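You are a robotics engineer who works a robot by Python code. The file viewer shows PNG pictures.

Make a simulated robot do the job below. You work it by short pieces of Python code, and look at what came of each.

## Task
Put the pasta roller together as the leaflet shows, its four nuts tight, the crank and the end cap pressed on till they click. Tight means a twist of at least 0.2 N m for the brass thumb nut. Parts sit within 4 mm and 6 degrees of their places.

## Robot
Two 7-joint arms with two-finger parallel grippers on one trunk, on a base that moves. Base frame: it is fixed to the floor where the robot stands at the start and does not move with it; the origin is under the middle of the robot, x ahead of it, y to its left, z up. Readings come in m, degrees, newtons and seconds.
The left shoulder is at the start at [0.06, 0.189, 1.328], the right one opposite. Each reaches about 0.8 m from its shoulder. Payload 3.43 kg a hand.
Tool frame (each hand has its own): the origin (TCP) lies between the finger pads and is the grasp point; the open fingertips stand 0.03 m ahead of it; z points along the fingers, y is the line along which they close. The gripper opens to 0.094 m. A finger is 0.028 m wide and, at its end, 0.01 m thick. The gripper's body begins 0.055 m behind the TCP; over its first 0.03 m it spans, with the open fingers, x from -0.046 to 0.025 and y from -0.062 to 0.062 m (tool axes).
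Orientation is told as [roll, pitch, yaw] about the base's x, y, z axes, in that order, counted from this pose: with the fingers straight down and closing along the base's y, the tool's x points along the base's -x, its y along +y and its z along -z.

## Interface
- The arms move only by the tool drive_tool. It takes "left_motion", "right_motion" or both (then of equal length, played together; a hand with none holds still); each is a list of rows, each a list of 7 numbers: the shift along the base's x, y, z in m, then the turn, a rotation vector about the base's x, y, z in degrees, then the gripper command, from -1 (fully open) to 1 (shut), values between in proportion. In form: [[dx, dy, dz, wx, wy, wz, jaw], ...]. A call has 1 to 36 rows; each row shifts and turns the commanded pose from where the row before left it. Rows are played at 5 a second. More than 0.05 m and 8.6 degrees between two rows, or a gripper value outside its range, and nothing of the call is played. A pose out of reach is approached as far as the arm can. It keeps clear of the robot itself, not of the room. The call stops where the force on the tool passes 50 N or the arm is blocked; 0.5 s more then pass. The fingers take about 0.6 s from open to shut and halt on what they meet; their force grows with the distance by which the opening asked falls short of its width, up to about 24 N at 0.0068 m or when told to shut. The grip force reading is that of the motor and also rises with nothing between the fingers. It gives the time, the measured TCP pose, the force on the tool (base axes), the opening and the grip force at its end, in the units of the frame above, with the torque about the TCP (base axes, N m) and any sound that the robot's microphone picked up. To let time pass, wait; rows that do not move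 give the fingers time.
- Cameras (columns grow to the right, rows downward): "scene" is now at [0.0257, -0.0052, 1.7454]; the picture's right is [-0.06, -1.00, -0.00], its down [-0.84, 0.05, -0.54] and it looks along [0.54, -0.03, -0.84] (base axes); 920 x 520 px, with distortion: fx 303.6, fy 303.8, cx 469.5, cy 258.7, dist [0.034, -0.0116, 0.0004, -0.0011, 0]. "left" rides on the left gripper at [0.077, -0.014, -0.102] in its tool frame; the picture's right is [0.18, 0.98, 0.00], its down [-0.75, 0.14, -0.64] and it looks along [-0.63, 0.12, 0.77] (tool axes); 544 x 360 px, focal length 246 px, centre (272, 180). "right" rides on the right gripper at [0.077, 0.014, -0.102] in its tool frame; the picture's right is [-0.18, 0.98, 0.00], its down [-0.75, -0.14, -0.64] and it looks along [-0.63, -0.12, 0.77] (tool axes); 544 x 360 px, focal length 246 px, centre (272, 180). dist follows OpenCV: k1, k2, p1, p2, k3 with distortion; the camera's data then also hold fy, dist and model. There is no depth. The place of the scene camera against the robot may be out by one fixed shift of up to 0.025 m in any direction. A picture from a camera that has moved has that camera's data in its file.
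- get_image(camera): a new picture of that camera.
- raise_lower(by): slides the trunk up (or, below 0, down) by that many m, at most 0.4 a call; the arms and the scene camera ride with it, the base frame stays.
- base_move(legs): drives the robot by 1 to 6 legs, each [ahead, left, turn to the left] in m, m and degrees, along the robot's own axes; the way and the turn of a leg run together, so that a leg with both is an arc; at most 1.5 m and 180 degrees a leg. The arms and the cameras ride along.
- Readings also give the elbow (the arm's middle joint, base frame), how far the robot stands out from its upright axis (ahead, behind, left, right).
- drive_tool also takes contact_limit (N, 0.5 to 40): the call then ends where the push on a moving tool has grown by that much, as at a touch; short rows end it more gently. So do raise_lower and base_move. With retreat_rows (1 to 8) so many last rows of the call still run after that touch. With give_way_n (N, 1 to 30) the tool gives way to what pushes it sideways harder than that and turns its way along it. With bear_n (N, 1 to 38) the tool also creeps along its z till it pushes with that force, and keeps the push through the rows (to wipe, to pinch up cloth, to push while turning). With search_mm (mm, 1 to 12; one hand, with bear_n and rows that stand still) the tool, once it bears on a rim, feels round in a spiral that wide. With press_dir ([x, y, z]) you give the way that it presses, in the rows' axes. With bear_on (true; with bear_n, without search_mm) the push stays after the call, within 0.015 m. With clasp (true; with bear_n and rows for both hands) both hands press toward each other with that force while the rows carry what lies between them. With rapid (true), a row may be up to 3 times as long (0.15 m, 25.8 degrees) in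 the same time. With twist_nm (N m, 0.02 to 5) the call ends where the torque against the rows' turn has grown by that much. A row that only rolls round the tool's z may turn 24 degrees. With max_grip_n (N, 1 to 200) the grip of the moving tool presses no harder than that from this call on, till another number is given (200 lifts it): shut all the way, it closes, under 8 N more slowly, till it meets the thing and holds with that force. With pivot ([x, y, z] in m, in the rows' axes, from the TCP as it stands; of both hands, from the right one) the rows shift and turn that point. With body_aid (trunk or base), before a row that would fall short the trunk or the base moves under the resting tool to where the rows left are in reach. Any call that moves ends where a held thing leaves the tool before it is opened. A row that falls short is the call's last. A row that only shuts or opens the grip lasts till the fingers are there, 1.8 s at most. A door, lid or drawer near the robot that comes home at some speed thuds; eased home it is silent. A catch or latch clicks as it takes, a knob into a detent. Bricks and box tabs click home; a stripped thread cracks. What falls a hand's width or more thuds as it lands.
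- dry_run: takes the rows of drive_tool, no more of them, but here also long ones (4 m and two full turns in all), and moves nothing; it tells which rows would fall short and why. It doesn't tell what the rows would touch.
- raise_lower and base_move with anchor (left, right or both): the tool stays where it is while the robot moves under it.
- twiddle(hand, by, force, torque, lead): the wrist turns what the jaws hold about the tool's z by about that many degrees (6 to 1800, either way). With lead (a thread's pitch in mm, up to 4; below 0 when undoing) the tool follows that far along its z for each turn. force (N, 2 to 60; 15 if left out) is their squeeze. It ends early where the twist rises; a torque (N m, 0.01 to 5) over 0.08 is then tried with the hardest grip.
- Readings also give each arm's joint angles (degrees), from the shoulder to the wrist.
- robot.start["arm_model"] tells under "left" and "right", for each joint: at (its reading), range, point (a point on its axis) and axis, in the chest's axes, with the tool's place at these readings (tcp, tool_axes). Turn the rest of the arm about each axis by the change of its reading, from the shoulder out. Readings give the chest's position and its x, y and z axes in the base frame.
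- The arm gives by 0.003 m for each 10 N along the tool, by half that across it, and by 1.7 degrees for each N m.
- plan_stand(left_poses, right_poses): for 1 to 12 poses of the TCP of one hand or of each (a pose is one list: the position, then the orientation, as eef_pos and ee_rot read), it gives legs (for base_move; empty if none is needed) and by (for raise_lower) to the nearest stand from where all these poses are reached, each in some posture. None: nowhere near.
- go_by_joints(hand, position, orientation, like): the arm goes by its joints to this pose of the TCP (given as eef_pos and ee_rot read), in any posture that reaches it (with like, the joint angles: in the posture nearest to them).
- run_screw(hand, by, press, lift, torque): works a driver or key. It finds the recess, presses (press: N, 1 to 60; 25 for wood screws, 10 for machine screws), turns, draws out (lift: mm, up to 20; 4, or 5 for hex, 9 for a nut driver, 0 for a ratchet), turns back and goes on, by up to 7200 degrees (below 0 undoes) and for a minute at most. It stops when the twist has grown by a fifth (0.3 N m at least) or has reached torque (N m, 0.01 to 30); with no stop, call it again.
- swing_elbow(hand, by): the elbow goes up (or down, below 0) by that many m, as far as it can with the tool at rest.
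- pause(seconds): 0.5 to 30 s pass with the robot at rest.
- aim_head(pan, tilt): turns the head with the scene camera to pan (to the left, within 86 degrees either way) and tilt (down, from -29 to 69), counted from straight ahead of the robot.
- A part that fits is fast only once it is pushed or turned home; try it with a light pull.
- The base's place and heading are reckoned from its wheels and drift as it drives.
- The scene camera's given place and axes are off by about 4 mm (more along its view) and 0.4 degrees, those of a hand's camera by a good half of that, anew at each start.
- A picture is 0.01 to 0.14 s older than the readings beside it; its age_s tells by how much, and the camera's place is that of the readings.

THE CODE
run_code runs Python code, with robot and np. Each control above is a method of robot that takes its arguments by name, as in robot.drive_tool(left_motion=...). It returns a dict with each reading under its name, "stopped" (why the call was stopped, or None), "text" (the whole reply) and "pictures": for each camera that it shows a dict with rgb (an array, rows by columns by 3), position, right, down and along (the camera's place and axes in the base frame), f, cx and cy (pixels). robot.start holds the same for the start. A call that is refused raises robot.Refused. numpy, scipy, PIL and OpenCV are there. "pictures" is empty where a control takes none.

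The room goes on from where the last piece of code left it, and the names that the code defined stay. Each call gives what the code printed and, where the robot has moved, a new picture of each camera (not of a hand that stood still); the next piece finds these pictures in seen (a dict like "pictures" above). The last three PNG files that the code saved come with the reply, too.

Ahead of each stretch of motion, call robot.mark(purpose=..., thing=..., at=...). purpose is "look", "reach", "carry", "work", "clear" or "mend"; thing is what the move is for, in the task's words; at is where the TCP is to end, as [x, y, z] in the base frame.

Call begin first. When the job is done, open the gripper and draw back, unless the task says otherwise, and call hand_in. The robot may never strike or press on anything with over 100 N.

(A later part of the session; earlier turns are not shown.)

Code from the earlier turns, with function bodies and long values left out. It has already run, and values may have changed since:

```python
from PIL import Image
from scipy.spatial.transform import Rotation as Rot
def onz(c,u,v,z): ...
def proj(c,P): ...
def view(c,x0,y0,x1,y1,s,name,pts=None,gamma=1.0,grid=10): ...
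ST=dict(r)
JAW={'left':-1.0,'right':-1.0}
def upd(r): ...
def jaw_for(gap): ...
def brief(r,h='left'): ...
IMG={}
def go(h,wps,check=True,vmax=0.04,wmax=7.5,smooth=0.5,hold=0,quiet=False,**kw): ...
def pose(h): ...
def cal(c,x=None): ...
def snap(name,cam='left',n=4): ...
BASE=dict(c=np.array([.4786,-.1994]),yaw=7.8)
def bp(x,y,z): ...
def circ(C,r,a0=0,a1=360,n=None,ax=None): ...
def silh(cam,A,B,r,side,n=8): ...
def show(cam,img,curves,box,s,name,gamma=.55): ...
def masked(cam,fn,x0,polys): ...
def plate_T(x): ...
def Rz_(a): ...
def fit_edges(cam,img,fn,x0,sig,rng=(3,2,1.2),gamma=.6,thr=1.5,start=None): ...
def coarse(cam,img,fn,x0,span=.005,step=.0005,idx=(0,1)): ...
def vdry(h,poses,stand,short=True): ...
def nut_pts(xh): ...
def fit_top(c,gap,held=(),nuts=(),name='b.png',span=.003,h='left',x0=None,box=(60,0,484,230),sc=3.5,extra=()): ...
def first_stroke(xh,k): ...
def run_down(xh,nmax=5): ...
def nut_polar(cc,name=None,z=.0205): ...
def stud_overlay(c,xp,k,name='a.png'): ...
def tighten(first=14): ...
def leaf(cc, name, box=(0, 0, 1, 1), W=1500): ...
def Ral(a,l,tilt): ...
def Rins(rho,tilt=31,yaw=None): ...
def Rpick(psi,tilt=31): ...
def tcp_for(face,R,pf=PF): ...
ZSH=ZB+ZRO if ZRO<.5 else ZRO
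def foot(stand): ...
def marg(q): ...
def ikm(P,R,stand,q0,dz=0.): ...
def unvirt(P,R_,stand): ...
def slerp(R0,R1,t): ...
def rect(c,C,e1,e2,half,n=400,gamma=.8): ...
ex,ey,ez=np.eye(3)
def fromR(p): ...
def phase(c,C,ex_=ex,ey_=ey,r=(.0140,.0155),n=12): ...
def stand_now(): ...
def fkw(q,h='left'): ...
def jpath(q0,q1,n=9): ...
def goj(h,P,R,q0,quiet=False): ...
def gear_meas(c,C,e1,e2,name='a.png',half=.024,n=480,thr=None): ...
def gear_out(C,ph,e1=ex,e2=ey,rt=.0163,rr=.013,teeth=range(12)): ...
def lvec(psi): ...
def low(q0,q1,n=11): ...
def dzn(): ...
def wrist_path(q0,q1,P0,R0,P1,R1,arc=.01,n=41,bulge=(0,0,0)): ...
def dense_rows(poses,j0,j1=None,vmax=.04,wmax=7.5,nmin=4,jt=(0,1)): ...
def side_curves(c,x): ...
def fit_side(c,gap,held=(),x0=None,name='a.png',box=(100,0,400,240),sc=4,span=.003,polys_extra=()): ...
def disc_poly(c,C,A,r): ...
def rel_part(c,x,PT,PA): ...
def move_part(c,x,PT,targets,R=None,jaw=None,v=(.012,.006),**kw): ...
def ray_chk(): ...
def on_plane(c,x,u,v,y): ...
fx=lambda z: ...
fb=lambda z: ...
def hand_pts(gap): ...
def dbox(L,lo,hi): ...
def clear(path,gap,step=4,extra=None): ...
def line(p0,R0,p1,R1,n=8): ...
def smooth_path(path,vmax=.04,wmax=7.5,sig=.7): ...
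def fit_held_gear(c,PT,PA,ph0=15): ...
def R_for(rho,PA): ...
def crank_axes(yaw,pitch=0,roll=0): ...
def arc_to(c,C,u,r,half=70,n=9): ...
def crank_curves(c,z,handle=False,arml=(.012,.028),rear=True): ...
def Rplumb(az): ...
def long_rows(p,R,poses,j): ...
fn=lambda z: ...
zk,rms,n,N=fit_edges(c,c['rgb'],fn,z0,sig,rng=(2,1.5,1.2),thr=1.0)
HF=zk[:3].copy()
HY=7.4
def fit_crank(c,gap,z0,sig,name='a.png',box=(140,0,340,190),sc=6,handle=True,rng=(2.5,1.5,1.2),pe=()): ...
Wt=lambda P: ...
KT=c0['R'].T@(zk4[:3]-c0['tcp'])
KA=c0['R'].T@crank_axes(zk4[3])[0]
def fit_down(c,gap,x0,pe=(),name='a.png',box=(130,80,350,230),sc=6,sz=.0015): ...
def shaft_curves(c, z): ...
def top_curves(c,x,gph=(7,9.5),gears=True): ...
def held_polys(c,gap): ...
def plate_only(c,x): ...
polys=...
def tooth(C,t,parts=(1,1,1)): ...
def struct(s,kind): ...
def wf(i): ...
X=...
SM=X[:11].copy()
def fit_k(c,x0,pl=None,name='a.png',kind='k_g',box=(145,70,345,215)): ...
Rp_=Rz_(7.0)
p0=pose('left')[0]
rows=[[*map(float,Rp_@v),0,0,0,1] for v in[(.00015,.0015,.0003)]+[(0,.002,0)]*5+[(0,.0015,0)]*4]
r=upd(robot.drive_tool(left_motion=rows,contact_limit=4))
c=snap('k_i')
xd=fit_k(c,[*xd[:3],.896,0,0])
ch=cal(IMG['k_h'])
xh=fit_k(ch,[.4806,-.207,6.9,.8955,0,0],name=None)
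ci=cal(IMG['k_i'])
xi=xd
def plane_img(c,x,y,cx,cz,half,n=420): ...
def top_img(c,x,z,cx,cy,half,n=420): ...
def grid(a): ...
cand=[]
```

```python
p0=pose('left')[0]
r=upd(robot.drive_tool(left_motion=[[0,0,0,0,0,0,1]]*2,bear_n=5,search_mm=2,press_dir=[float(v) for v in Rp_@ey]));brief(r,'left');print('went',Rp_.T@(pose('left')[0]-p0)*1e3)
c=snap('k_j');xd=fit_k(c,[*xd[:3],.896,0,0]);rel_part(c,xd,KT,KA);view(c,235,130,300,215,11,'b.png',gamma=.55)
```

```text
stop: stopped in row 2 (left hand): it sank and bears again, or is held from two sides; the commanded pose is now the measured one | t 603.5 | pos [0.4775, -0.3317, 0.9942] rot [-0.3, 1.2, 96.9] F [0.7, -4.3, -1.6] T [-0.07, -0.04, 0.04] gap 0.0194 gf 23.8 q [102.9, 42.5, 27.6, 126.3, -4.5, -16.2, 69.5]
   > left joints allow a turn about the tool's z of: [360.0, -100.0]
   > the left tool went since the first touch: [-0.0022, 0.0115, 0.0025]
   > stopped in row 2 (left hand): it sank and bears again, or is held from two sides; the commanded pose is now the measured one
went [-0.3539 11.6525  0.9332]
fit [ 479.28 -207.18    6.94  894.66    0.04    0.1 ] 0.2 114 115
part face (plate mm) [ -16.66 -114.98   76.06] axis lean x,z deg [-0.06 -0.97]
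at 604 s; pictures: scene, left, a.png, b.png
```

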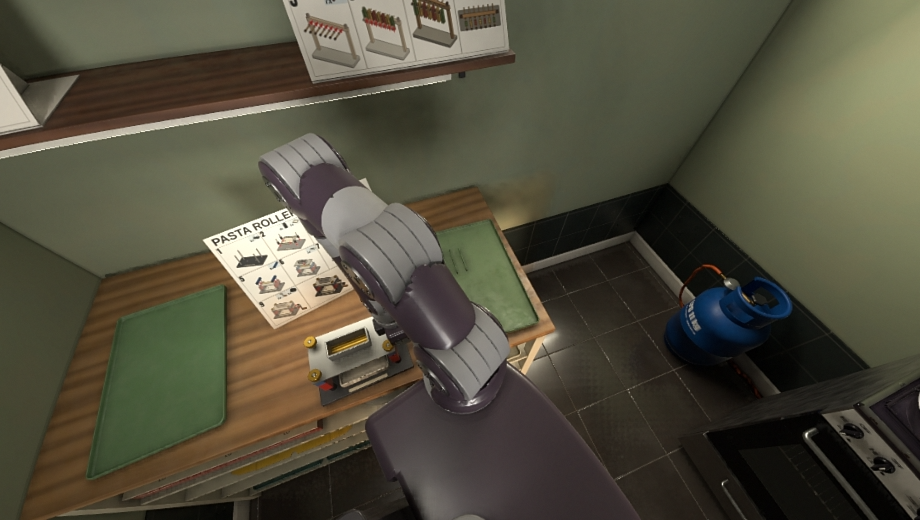

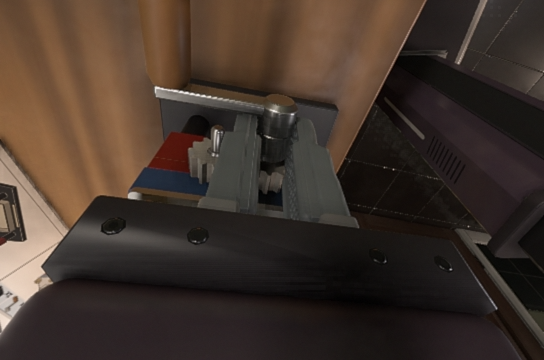

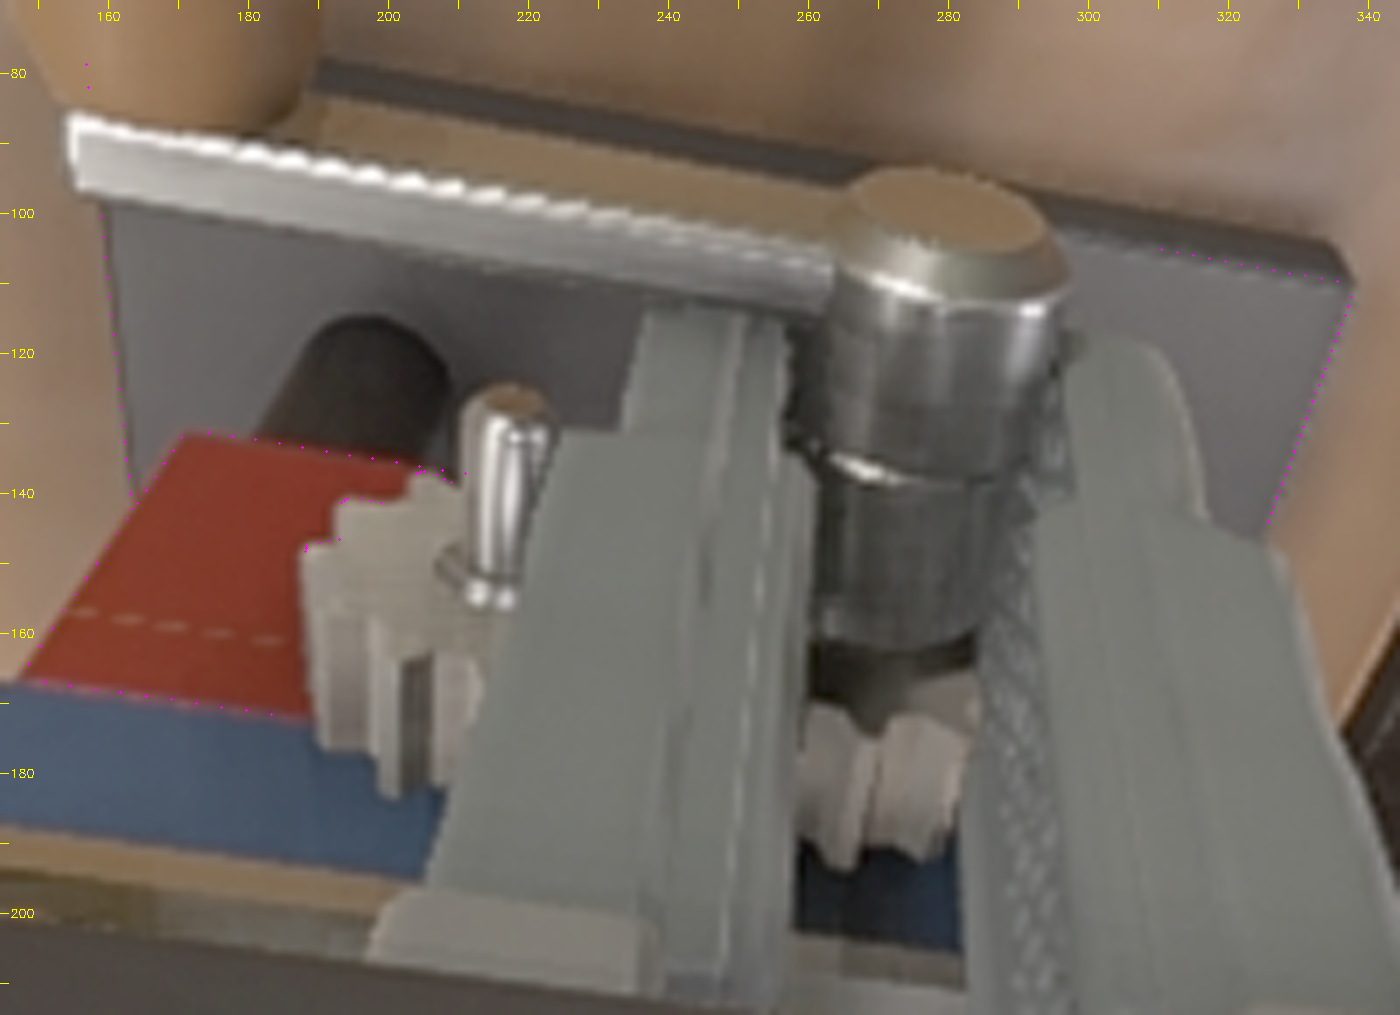

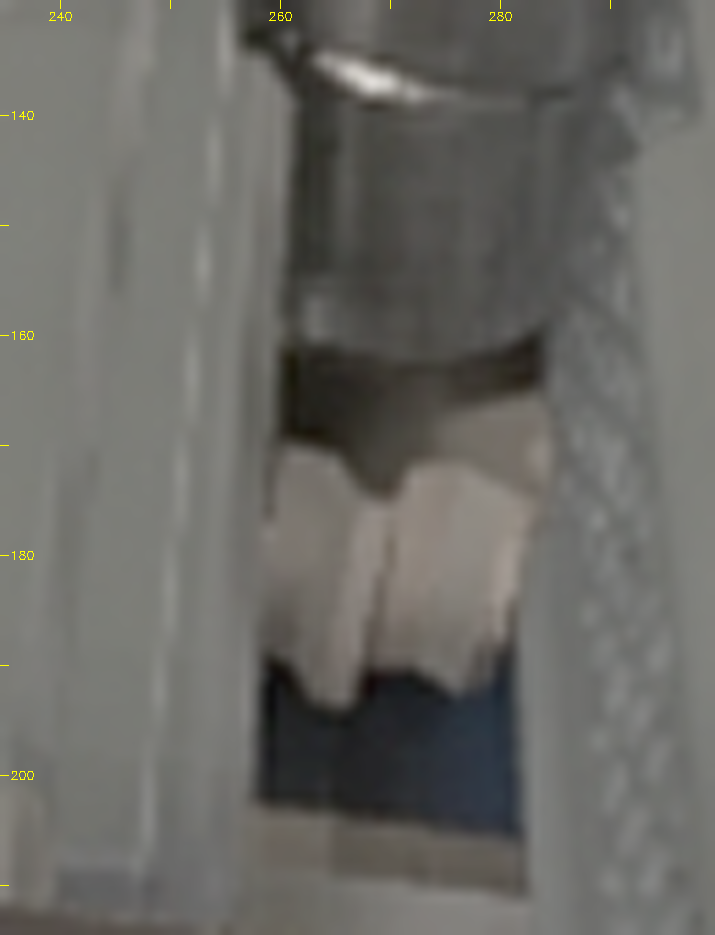

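```python
robot.mark(purpose='work',thing='crank',at=[float(v) for v in pose('left')[0]])
r=upd(robot.drive_tool(left_motion=[[0,0,0,0,0,0,1]]*6,max_grip_n=1));brief(r,'left')
c=snap('k_k');view(c,130,0,360,225,5,'a.png',gamma=.6)
```

```text
stop: None | t 604.8 | pos [0.4771, -0.3317, 0.9942] rot [-0.3, 1.4, 96.8] F [0.8, -4.2, -0.9] T [-0.06, -0.02, 0.03] gap 0.0193 gf 2.0 q [103.0, 42.5, 27.6, 126.3, -5.1, -16.0, 69.9]
   > left joints allow a turn about the tool's z of: [360.0, -100.0]
at 605 s; pictures: scene, a.png
```

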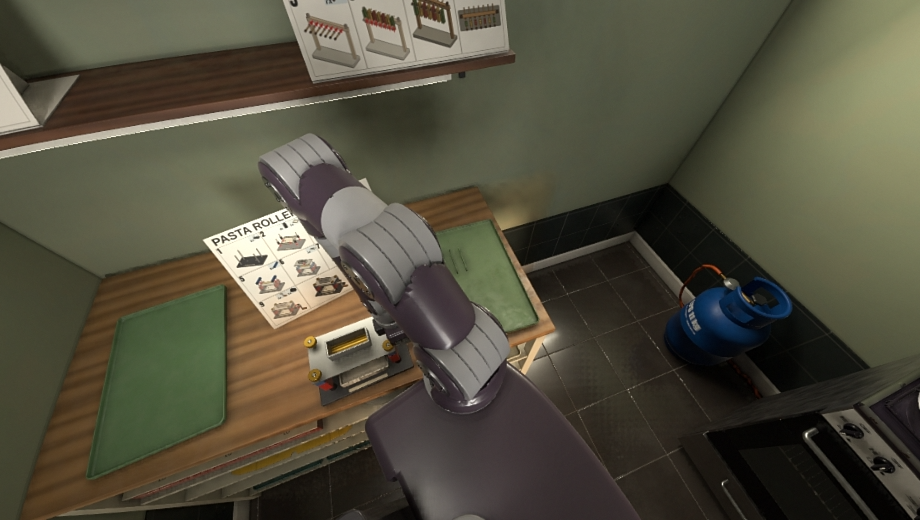

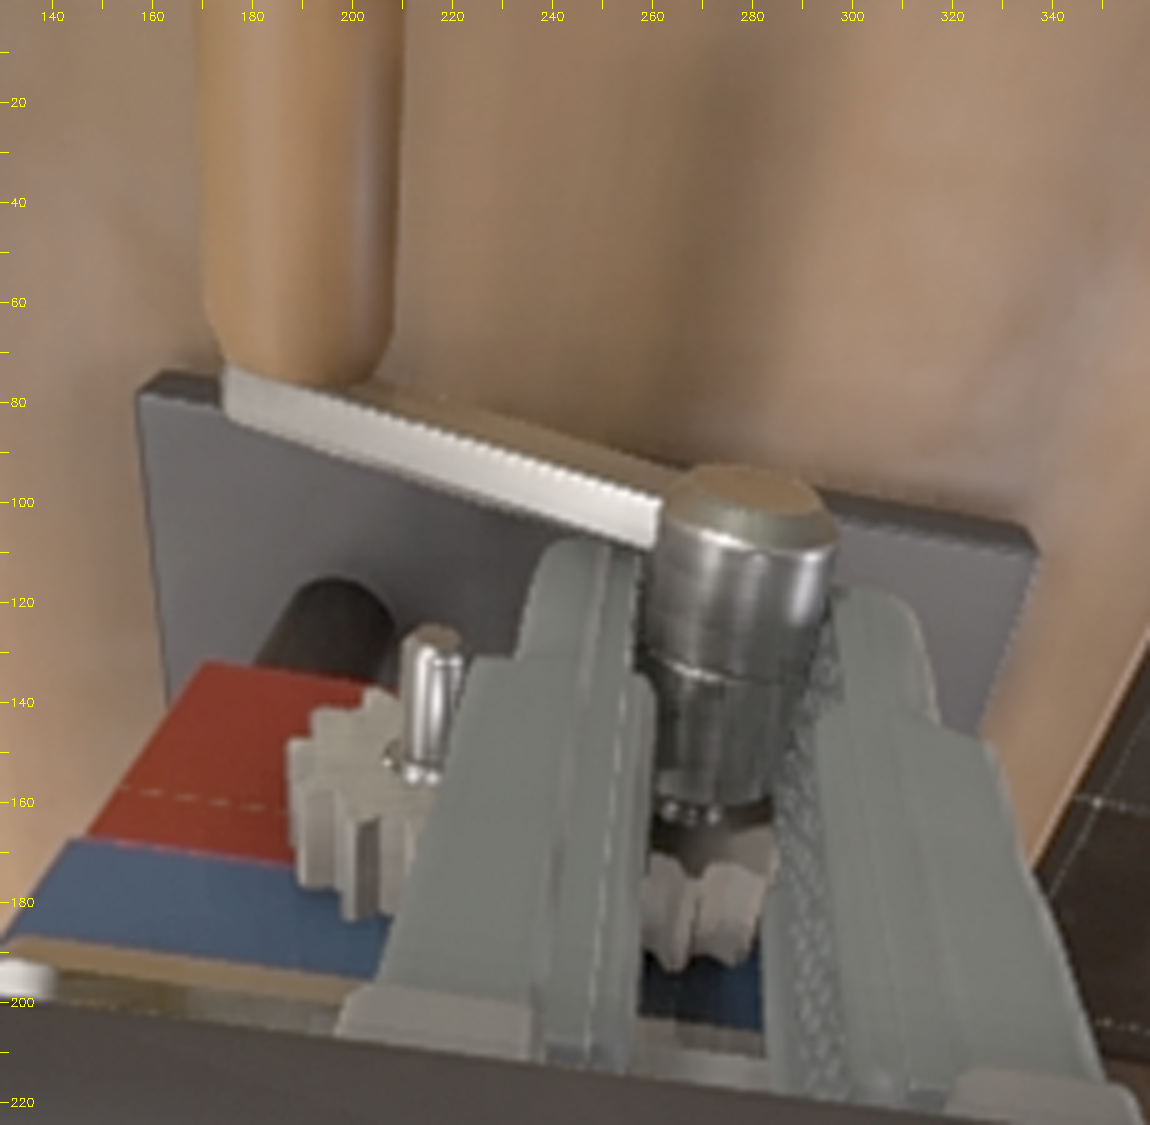

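```python
def crank_fit2(c,x,z0,name='a.png',box=(130,0,360,225),sc=5,fix=None):
    """crank pose in the plate frame: front (x,y,z), yaw off the shaft, pitch, hang angle"""
    O,R=plate_T(x)
    def fn(z):
        Rk=Rot.from_euler('yxz',[z[5],z[4],z[3]],degrees=True).as_matrix();F=O+R@z[:3];u=R@Rk@ey;a=R@Rk@ex;w=R@Rk@ez
        o=[silh(c,F-u*.002,F-u*.028,.00984,s,12) for s in(-1,1)]+[arc_to(c,F-u*.01618,u,.00984,45),arc_to(c,F,u,.00954,45)]
        o+=[circ(F-u*.033,.0070,n=16,ax=(a,w))]
        H=F+a*.055-u*.02869;o+=[silh(c,H-u*.008,H-u*.036,.00993,s,10) for s in(-1,1)]
        return o
    pl=[np.float32([[233,105],[258,105],[261,225],[192,225],[221,130]]),np.float32([[297,116],[311,116],[317,141],[328,146],[356,235],[279,235],[288,150]])] if fix is None else fix
    F=masked(c,fn,z0,pl);z,rms,n,N=fit_edges(c,c['rgb'],F,z0,[.001,.003,.0006,1.5,3,15],rng=(3,2,1.5,1.2),thr=.8)
    print('crank in plate',(z*[1e3,1e3,1e3,1,1,1]).round(2),round(rms,2),n,N)
    if name: show(c,c['rgb'],F(z),box,sc,name,gamma=.6)
    return z
cj=cal(IMG['k_j']);zj=crank_fit2(cj,xd,np.array([-.0165,-.115,.0752,0,0,0]),name='b.png')
c=snap('k_l');xd=fit_k(c,xd,name=None);zl=crank_fit2(c,xd,np.array([-.0162,-.1155,.0742,0,1,20]));print(ST['time_s'])
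```

```text
crank in plate [ -16.39 -114.61   75.63    0.19   -1.01    1.56] 0.34 61 66
fit [ 478.44 -206.13    6.82  895.86    0.1     0.15] 0.2 115 115
crank in plate [ -17.19 -114.97   74.91   -0.06    2.6    20.72] 0.32 55 61
604.8
at 605 s; pictures: b.png, a.png
```

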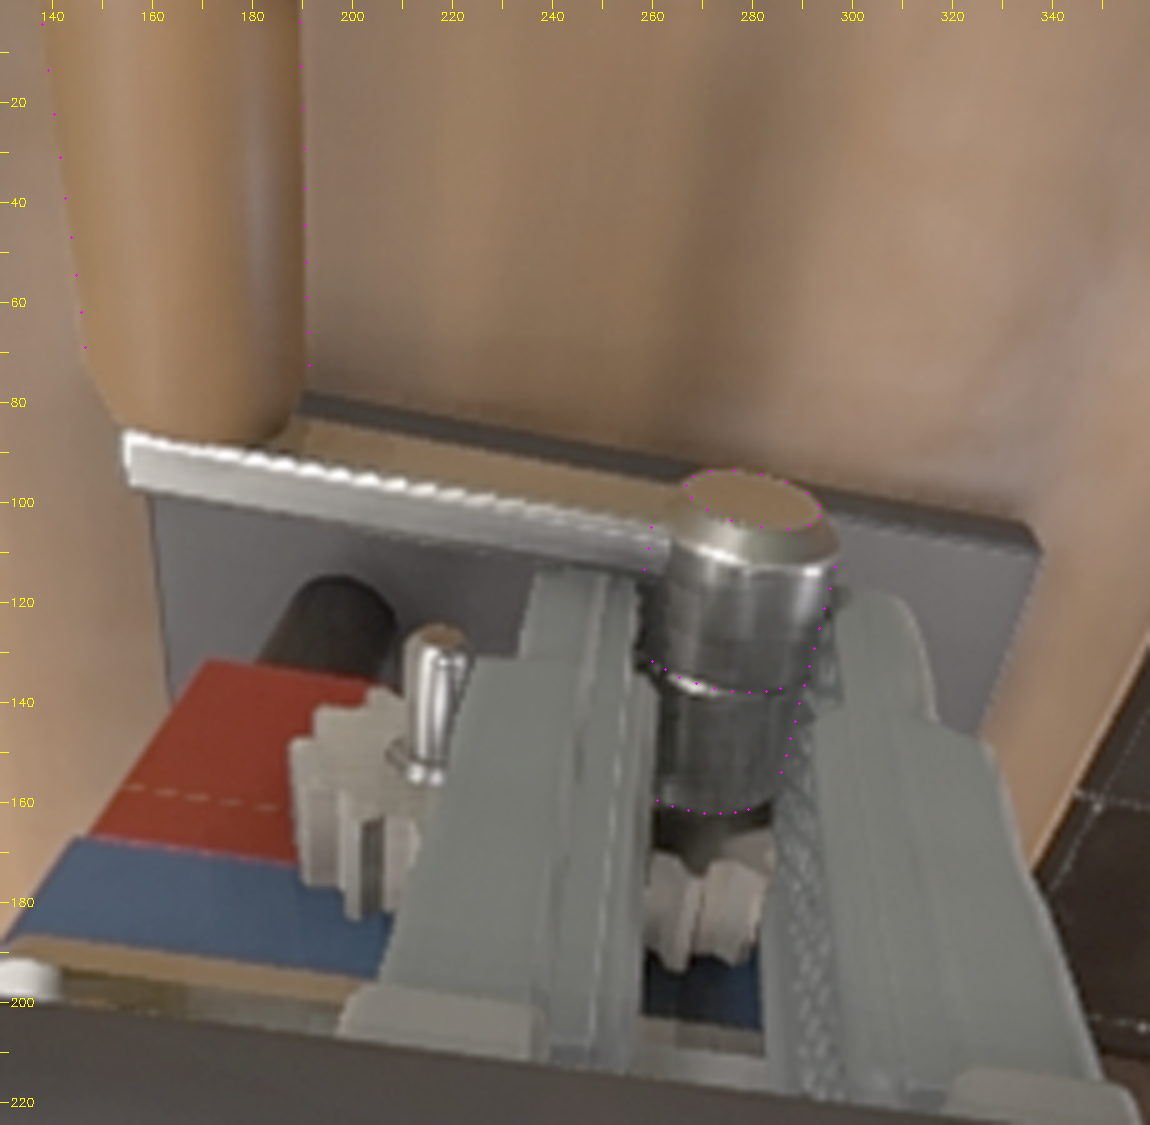

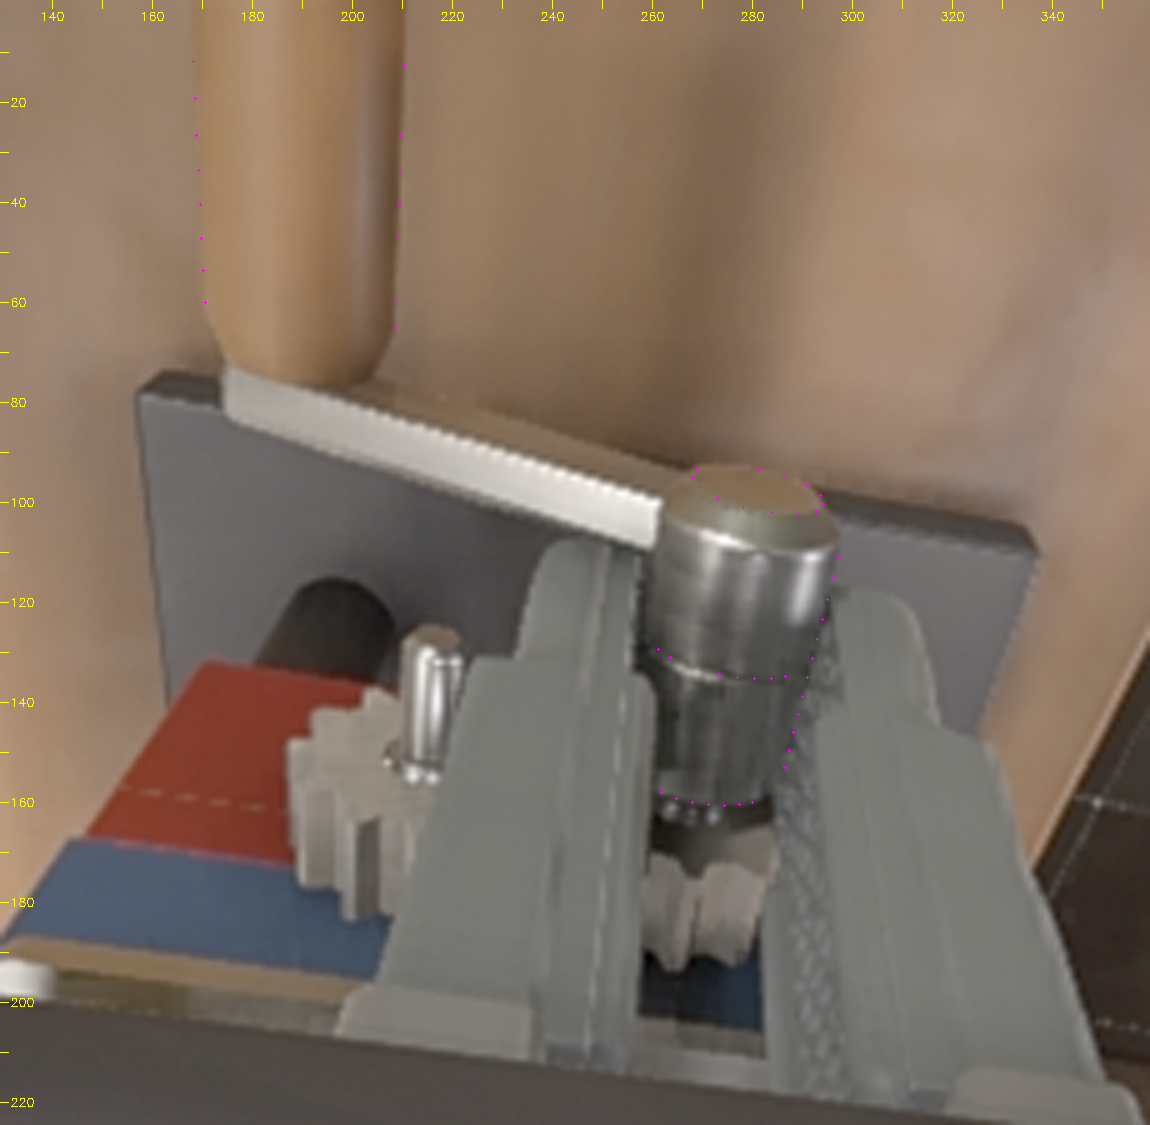

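```python
J=jaw_for(.024)
r=upd(robot.drive_tool(left_motion=[[0,0,0,0,0,0,J],[*map(float,Rp_@[0,-.002,0]),0,0,0,J]]+[[0,0,0,0,0,0,J]]*4,max_grip_n=200));JAW['left']=J;brief(r,'left')
c=snap('k_m');view(c,130,0,400,225,4.5,'a.png',gamma=.6)
```

```text
stop: None | t 606.8 | pos [0.4775, -0.3314, 0.9944] rot [-0.3, 1.4, 96.8] F [0.4, -0.3, 0.7] T [-0.03, -0.01, -0.01] gap 0.0238 gf 0.0 q [102.6, 42.5, 27.6, 126.4, -4.9, -16.2, 70.2]
   > left joints allow a turn about the tool's z of: [360.0, -100.0]
at 607 s; pictures: scene, left, a.png
```

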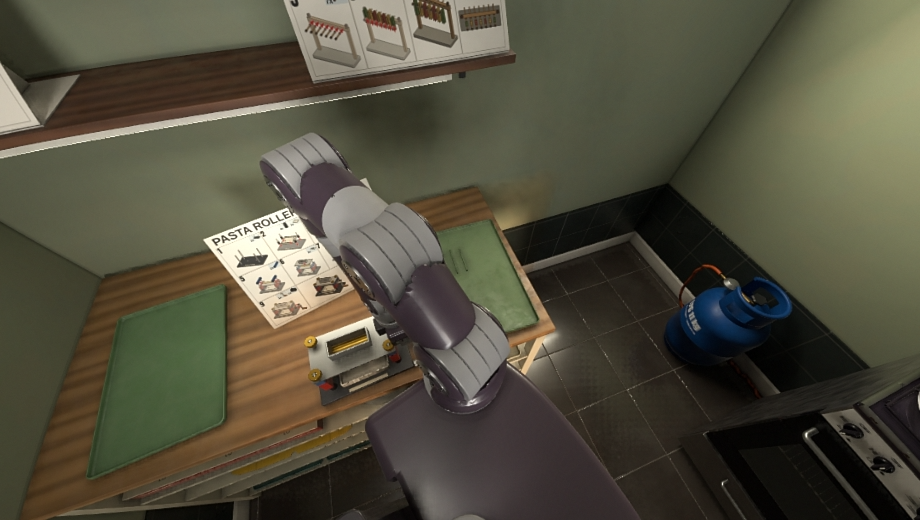

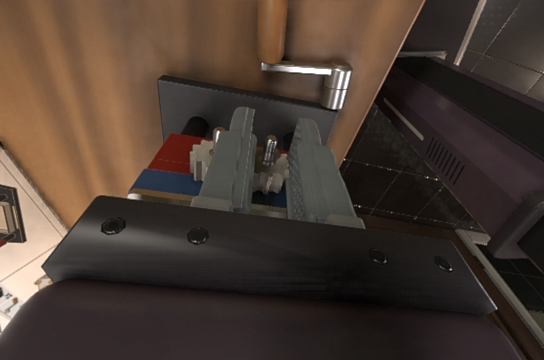

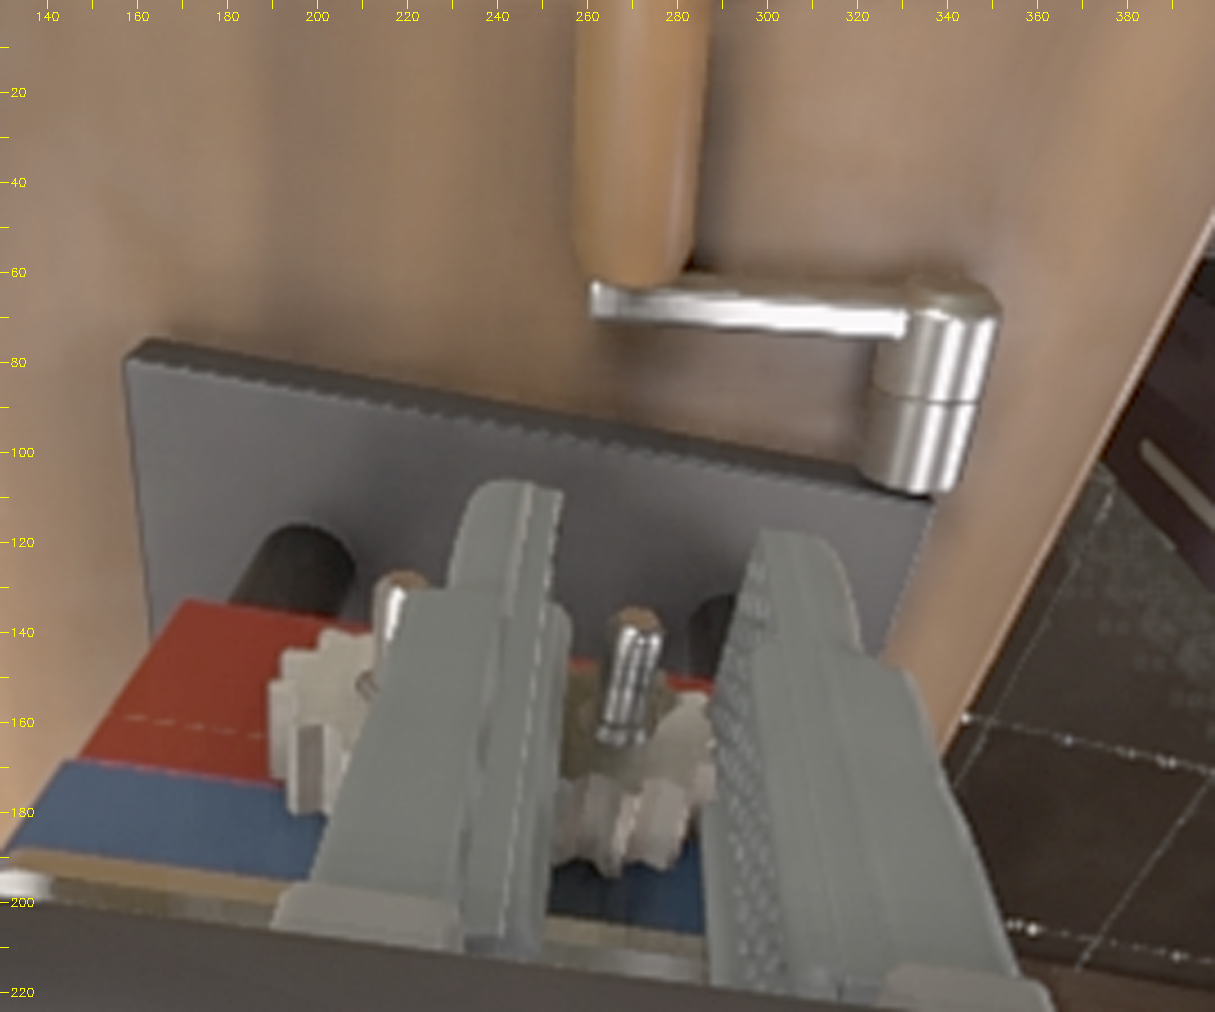

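```python
c=snap('k_n');xd=fit_k(c,xd,name=None,pl=held_polys(c,0)+[np.float32([[225,100],[256,100],[256,215],[188,215]]),np.float32([[290,112],[325,116],[365,235],[283,235]])])
F0=onz(c,331,105,.8925);print(F0)
z0=np.array([*F0,90,0,0,*zk[6:]]);fn=lambda z:crank_curves(c,z,True,(.012,.05))
z1=coarse(c,c['rgb'],fn,z0,.004)
zt,rms,n,N=fit_edges(c,c['rgb'],fn,z1,[.003,.003,.001,4,.2,.2,.00003,.00005,.0001,.00005,.00005,.00005,.00003,.00003],rng=(3,2,1.5,1.2),thr=1.);print((zt*([1e3]*3+[1]*3+[1e3]*8)).round(2),rms,n,N)
show(c,c['rgb'],fn(zt),(240,0,410,130),7,'a.png',gamma=.7)
O,R_=plate_T(xd);u,a,w=crank_axes(zt[3]);H=zt[:3]+a*.055-u*.051
print('hub front in plate',R_.T@(zt[:3]-O)*1e3,'handle middle',H,R_.T@(H-O)*1e3)
print('table edge',onz(c,375,102,.8825),onz(c,420,15,.8825))
sc=snap('sc_k','scene');view(sc,290,290,450,420,7,'b.png',gamma=.7)
```

```text
fit [ 479.25 -206.08    6.98  895.36    0.15    0.13] 0.25 100 117
[ 0.4262 -0.3365  0.8925]
[ 429.72 -336.4   892.13   92.37    0.03   -0.01    9.82   16.2    33.     24.95   28.69    5.53   55.01    9.93] 0.46217282399855086 51 70
hub front in plate [ -64.989  -123.3415   -3.0028] handle middle [ 0.4868 -0.3851  0.8921] [ -14.2638 -178.5944   -2.7446]
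table edge [ 0.3866 -0.3475  0.8825] [ 0.391  -0.4135  0.8825]
at 607 s; pictures: a.png, b.png
```

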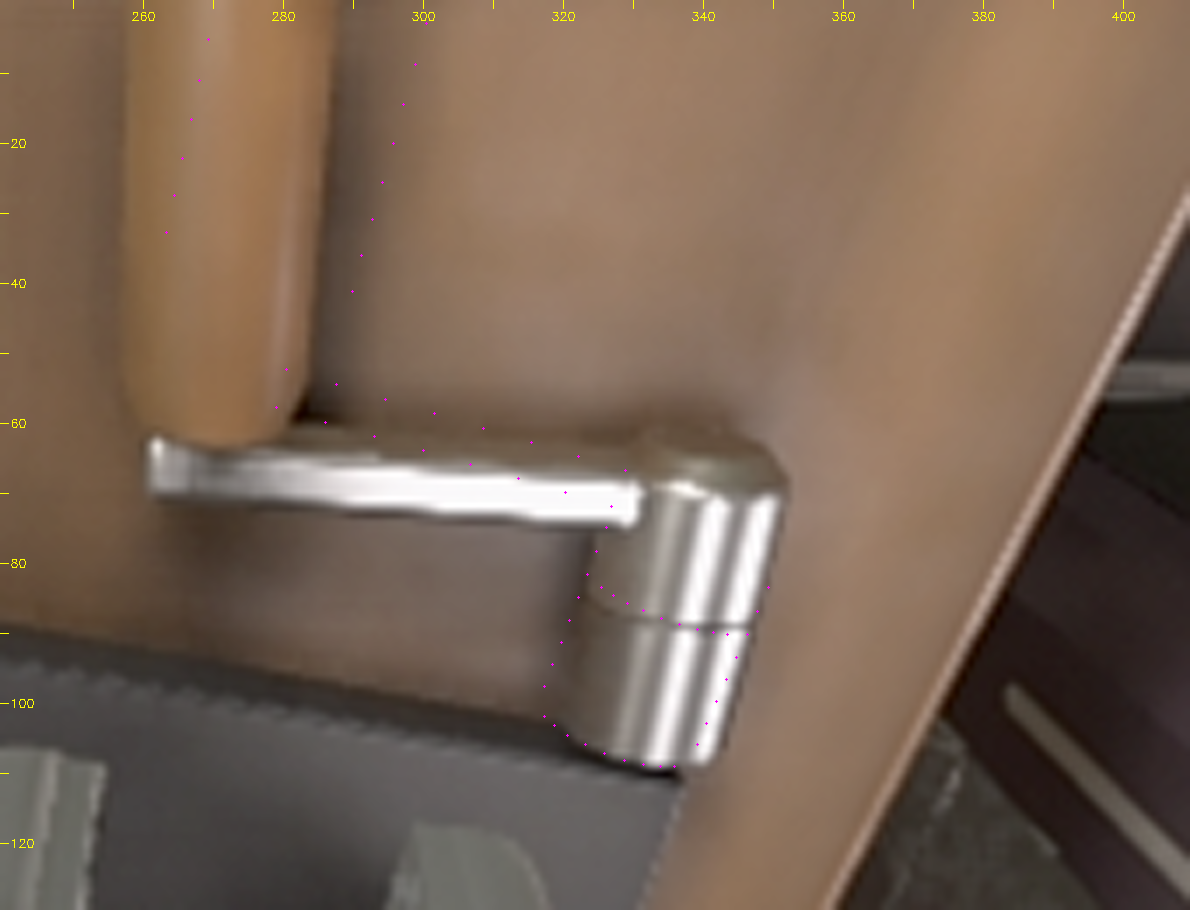

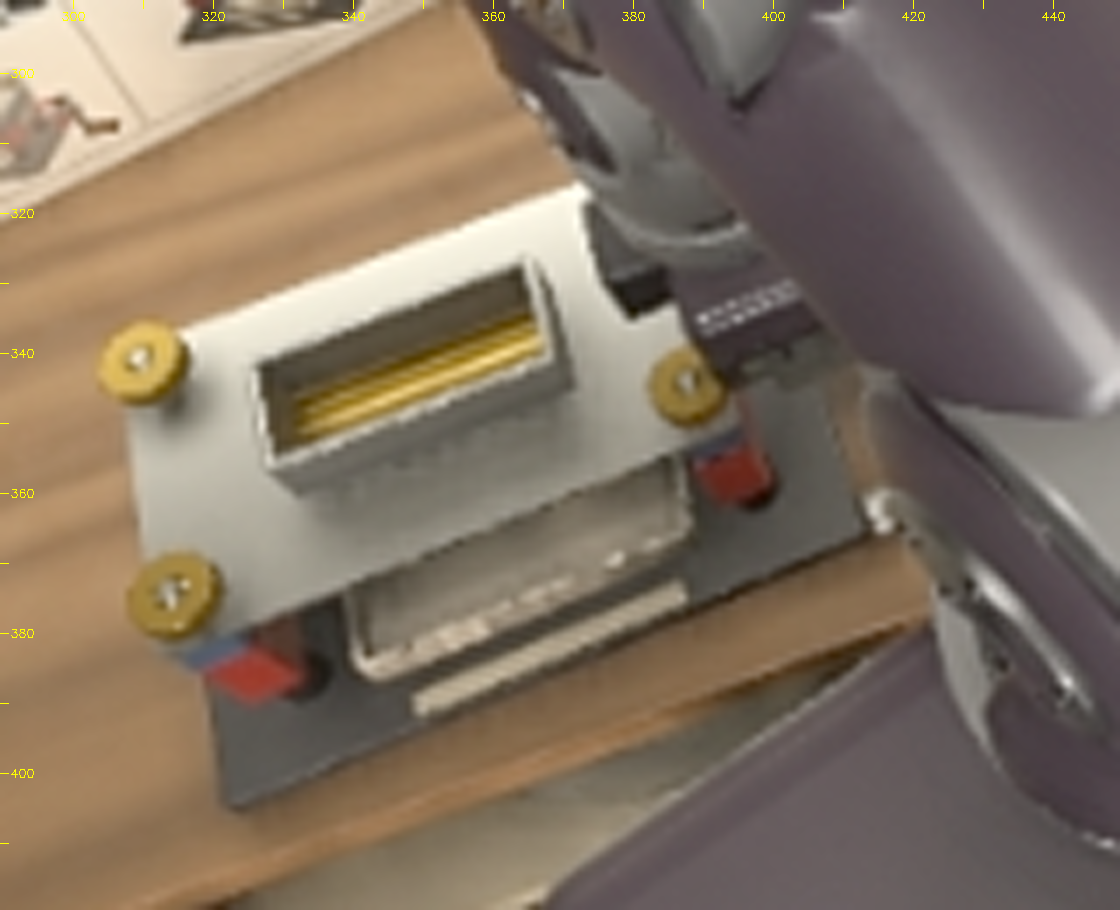

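```python
A1=onz(c,261,69.6,.898);A2=onz(c,330,75,.898);d=A1-A2;yaw=np.degrees(np.arctan2(d[1],d[0]))+90;print(A1,A2,yaw)
u,a,w=crank_axes(yaw);F0=A2+u*.025-a*.008;F0[2]=.8925
z0=np.array([*F0,yaw,0,0,*zk[6:]])
zt,rms,n,N=fit_edges(c,c['rgb'],fn,z0,[.003,.003,.001,2,.2,.2,.00003,.00005,.0001,.00005,.00005,.00005,.00003,.00003],rng=(2.5,1.5,1.2),thr=1.);print((zt*([1e3]*3+[1]*3+[1e3]*8)).round(2),rms,n,N)
show(c,c['rgb'],fn(zt),(240,0,410,130),7,'a.png',gamma=.7)
u,a,w=crank_axes(zt[3]);H=zt[:3]+a*.055-u*.051
print('hub front in plate',R_.T@(zt[:3]-O)*1e3,'handle middle',H,R_.T@(H-O)*1e3)
BASE['c']=np.array([.479,-.2067]);BASE['yaw']=7.0;AX=Rz_(7.)@ey;EXP=Rz_(7.)@ex
# arm grip: tool x toward the hub (front) or toward the handle (back)
for side in(1,-1):
    for th in(0,22):
        Rr=Rot.from_rotvec(-AX*np.radians(th)).as_matrix();R0=Rplumb(7+180) if side==1 else Rplumb(7);R1=Rr@R0
        P=bp(-.016,-.1387,ZSH)+Rr@(EXP*.026+ez*.025)
        e,q=ikm(P,R1,stand_now(),[100,42,28,126,0,-30,0 if side==1 else 160],dz=dzn());print(side,th,P.round(3),R1[:,2].round(2),round(e,1),q.round(0),vdry('left',[(pose('left')[0]+[0,-.06,.03],pose('left')[1]),(P,R1)],None)[:200])
```

```text
[ 0.4911 -0.3474  0.898 ] [ 0.4395 -0.3595  0.898 ] 103.16070476440845
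[ 426.23 -336.73  891.07  103.04    0.06    0.      9.81   16.19   33.     24.95   28.7     5.52   55.      9.93] 0.38536413378817036 67 70
hub front in plate [ -68.4874 -123.2471   -4.0749] handle middle [ 0.4913 -0.374   0.8911] [  -8.4061 -168.149    -3.8281]
1 0 [ 0.506 -0.343  0.996] [ 0.  0. -1.] 0.0 [ 96.  27.  50. 109.   1.  -6. -19.] OK
1 22 [ 0.495 -0.345  1.004] [ 0.37  0.05 -0.93] 0.0 [106.  23.  60. 117. -15. -41. -15.] OK
-1 0 [ 0.506 -0.343  0.996] [ 0.  0. -1.] 0.0 [ 96.  23.  56. 104.   1.  -3. 161.] OK
-1 22 [ 0.495 -0.345  1.004] [ 0.37  0.05 -0.93] 0.0 [106.  29.  53. 121. -14. -44. 164.] OK
at 607 s; pictures: scene, a.png
```

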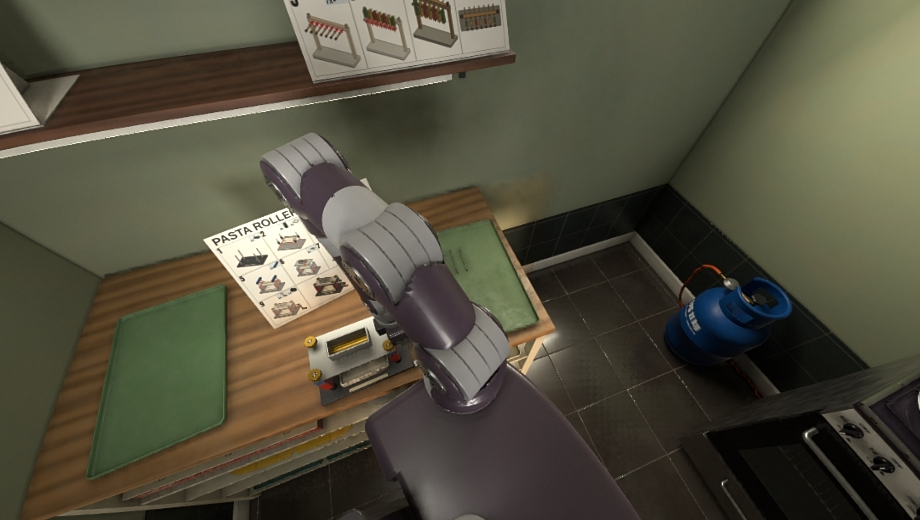

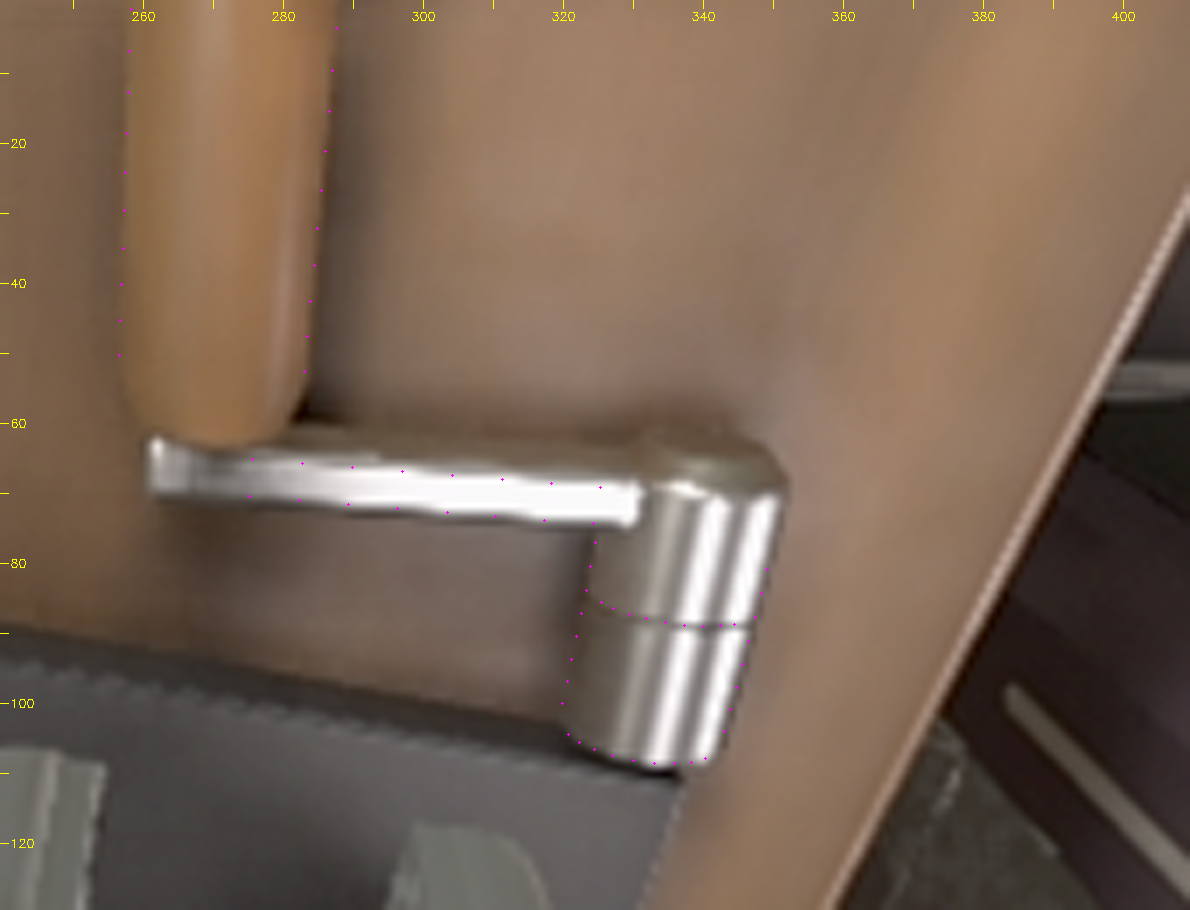

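```python
u,a,w=crank_axes(zt[3]);Hc=zt[:3]+a*.055-u*.056;Hc[2]=.8925
R0=Rplumb(zt[3]+180);Rh=Rot.from_rotvec(R0[:,1]*np.radians(10)).as_matrix()@R0
if Rh[:,2]@u<0: Rh=Rot.from_rotvec(-R0[:,1]*np.radians(10)).as_matrix()@R0
Pp=Hc-Rh@np.array([0,0,.0245]);print(Rh[:,2],Pp,'lowest corner',min((Pp+Rh@[x,0,.03])[2] for x in(-.014,.014)))
p,R=pose('left');wps=[(p-AX*.028,R,JAW['left'],.015),(Pp+[0,-.004,.052],Rh,jaw_for(.034),.02),(Pp+[0,0,.028],Rh,jaw_for(.034),.012)]
clear(line(p-AX*.028,R,Pp+[0,-.004,.052],Rh,4)+line(Pp+[0,0,.028],Rh,Pp,Rh,3),.034,step=1)
robot.mark(purpose='mend',thing='crank',at=[float(v) for v in Pp])
r=go('left',wps)
c=snap('k_o');zt2=fit_crank(c,.034,zt,[.003,.003,.001,2,.2,.2,.00003,.00005,.0001,.00005,.00005,.00005,.00003,.00003],box=(200,30,420,220),rng=(3,2,1.5,1.2))
```

```text
[-0.0392  0.1692 -0.9848] [ 0.4934 -0.383   0.9166] lowest corner 0.8846524828710958
0 [ 0.481 -0.358  0.994] low 0.964 {'frame': 29, 'plate': 69, 'shafts': 8}
1 [ 0.485 -0.367  0.986] low 0.955 {'frame': 28, 'plate': 64, 'shafts': 16}
2 [ 0.489 -0.377  0.977] low 0.946 {'frame': 32, 'plate': 60, 'shafts': 24}
3 [ 0.493 -0.387  0.969] low 0.937 {'frame': 41, 'plate': 59, 'shafts': 33}
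4 [ 0.493 -0.383  0.945] low 0.913 {'frame': 35, 'plate': 40, 'shafts': 21}
5 [ 0.493 -0.383  0.931] low 0.899 {'frame': 35, 'plate': 35, 'shafts': 11}
6 [ 0.493 -0.383  0.917] low 0.885 {'frame': 35, 'plate': 35, 'shafts': 10}
stop: None | t 608.9 | pos [0.4938, -0.3864, 0.9435] rot [-0.3, -10.1, 102.9] F [0.0, 0.9, 0.2] T [0.0, -0.01, -0.03] gap 0.0333 gf 0.1 q [77.6, 53.2, 30.0, 119.2, 25.7, -23.8, 72.8]
   > left joints allow a turn about the tool's z of: [250.0, -190.0]
crank [ 425.43 -339.07  890.84  104.09    0.06   -0.      9.81   16.19   33.     24.96   28.69    5.52   55.      9.93] 0.3 28 28
at 609 s; pictures: scene, left, a.png
```

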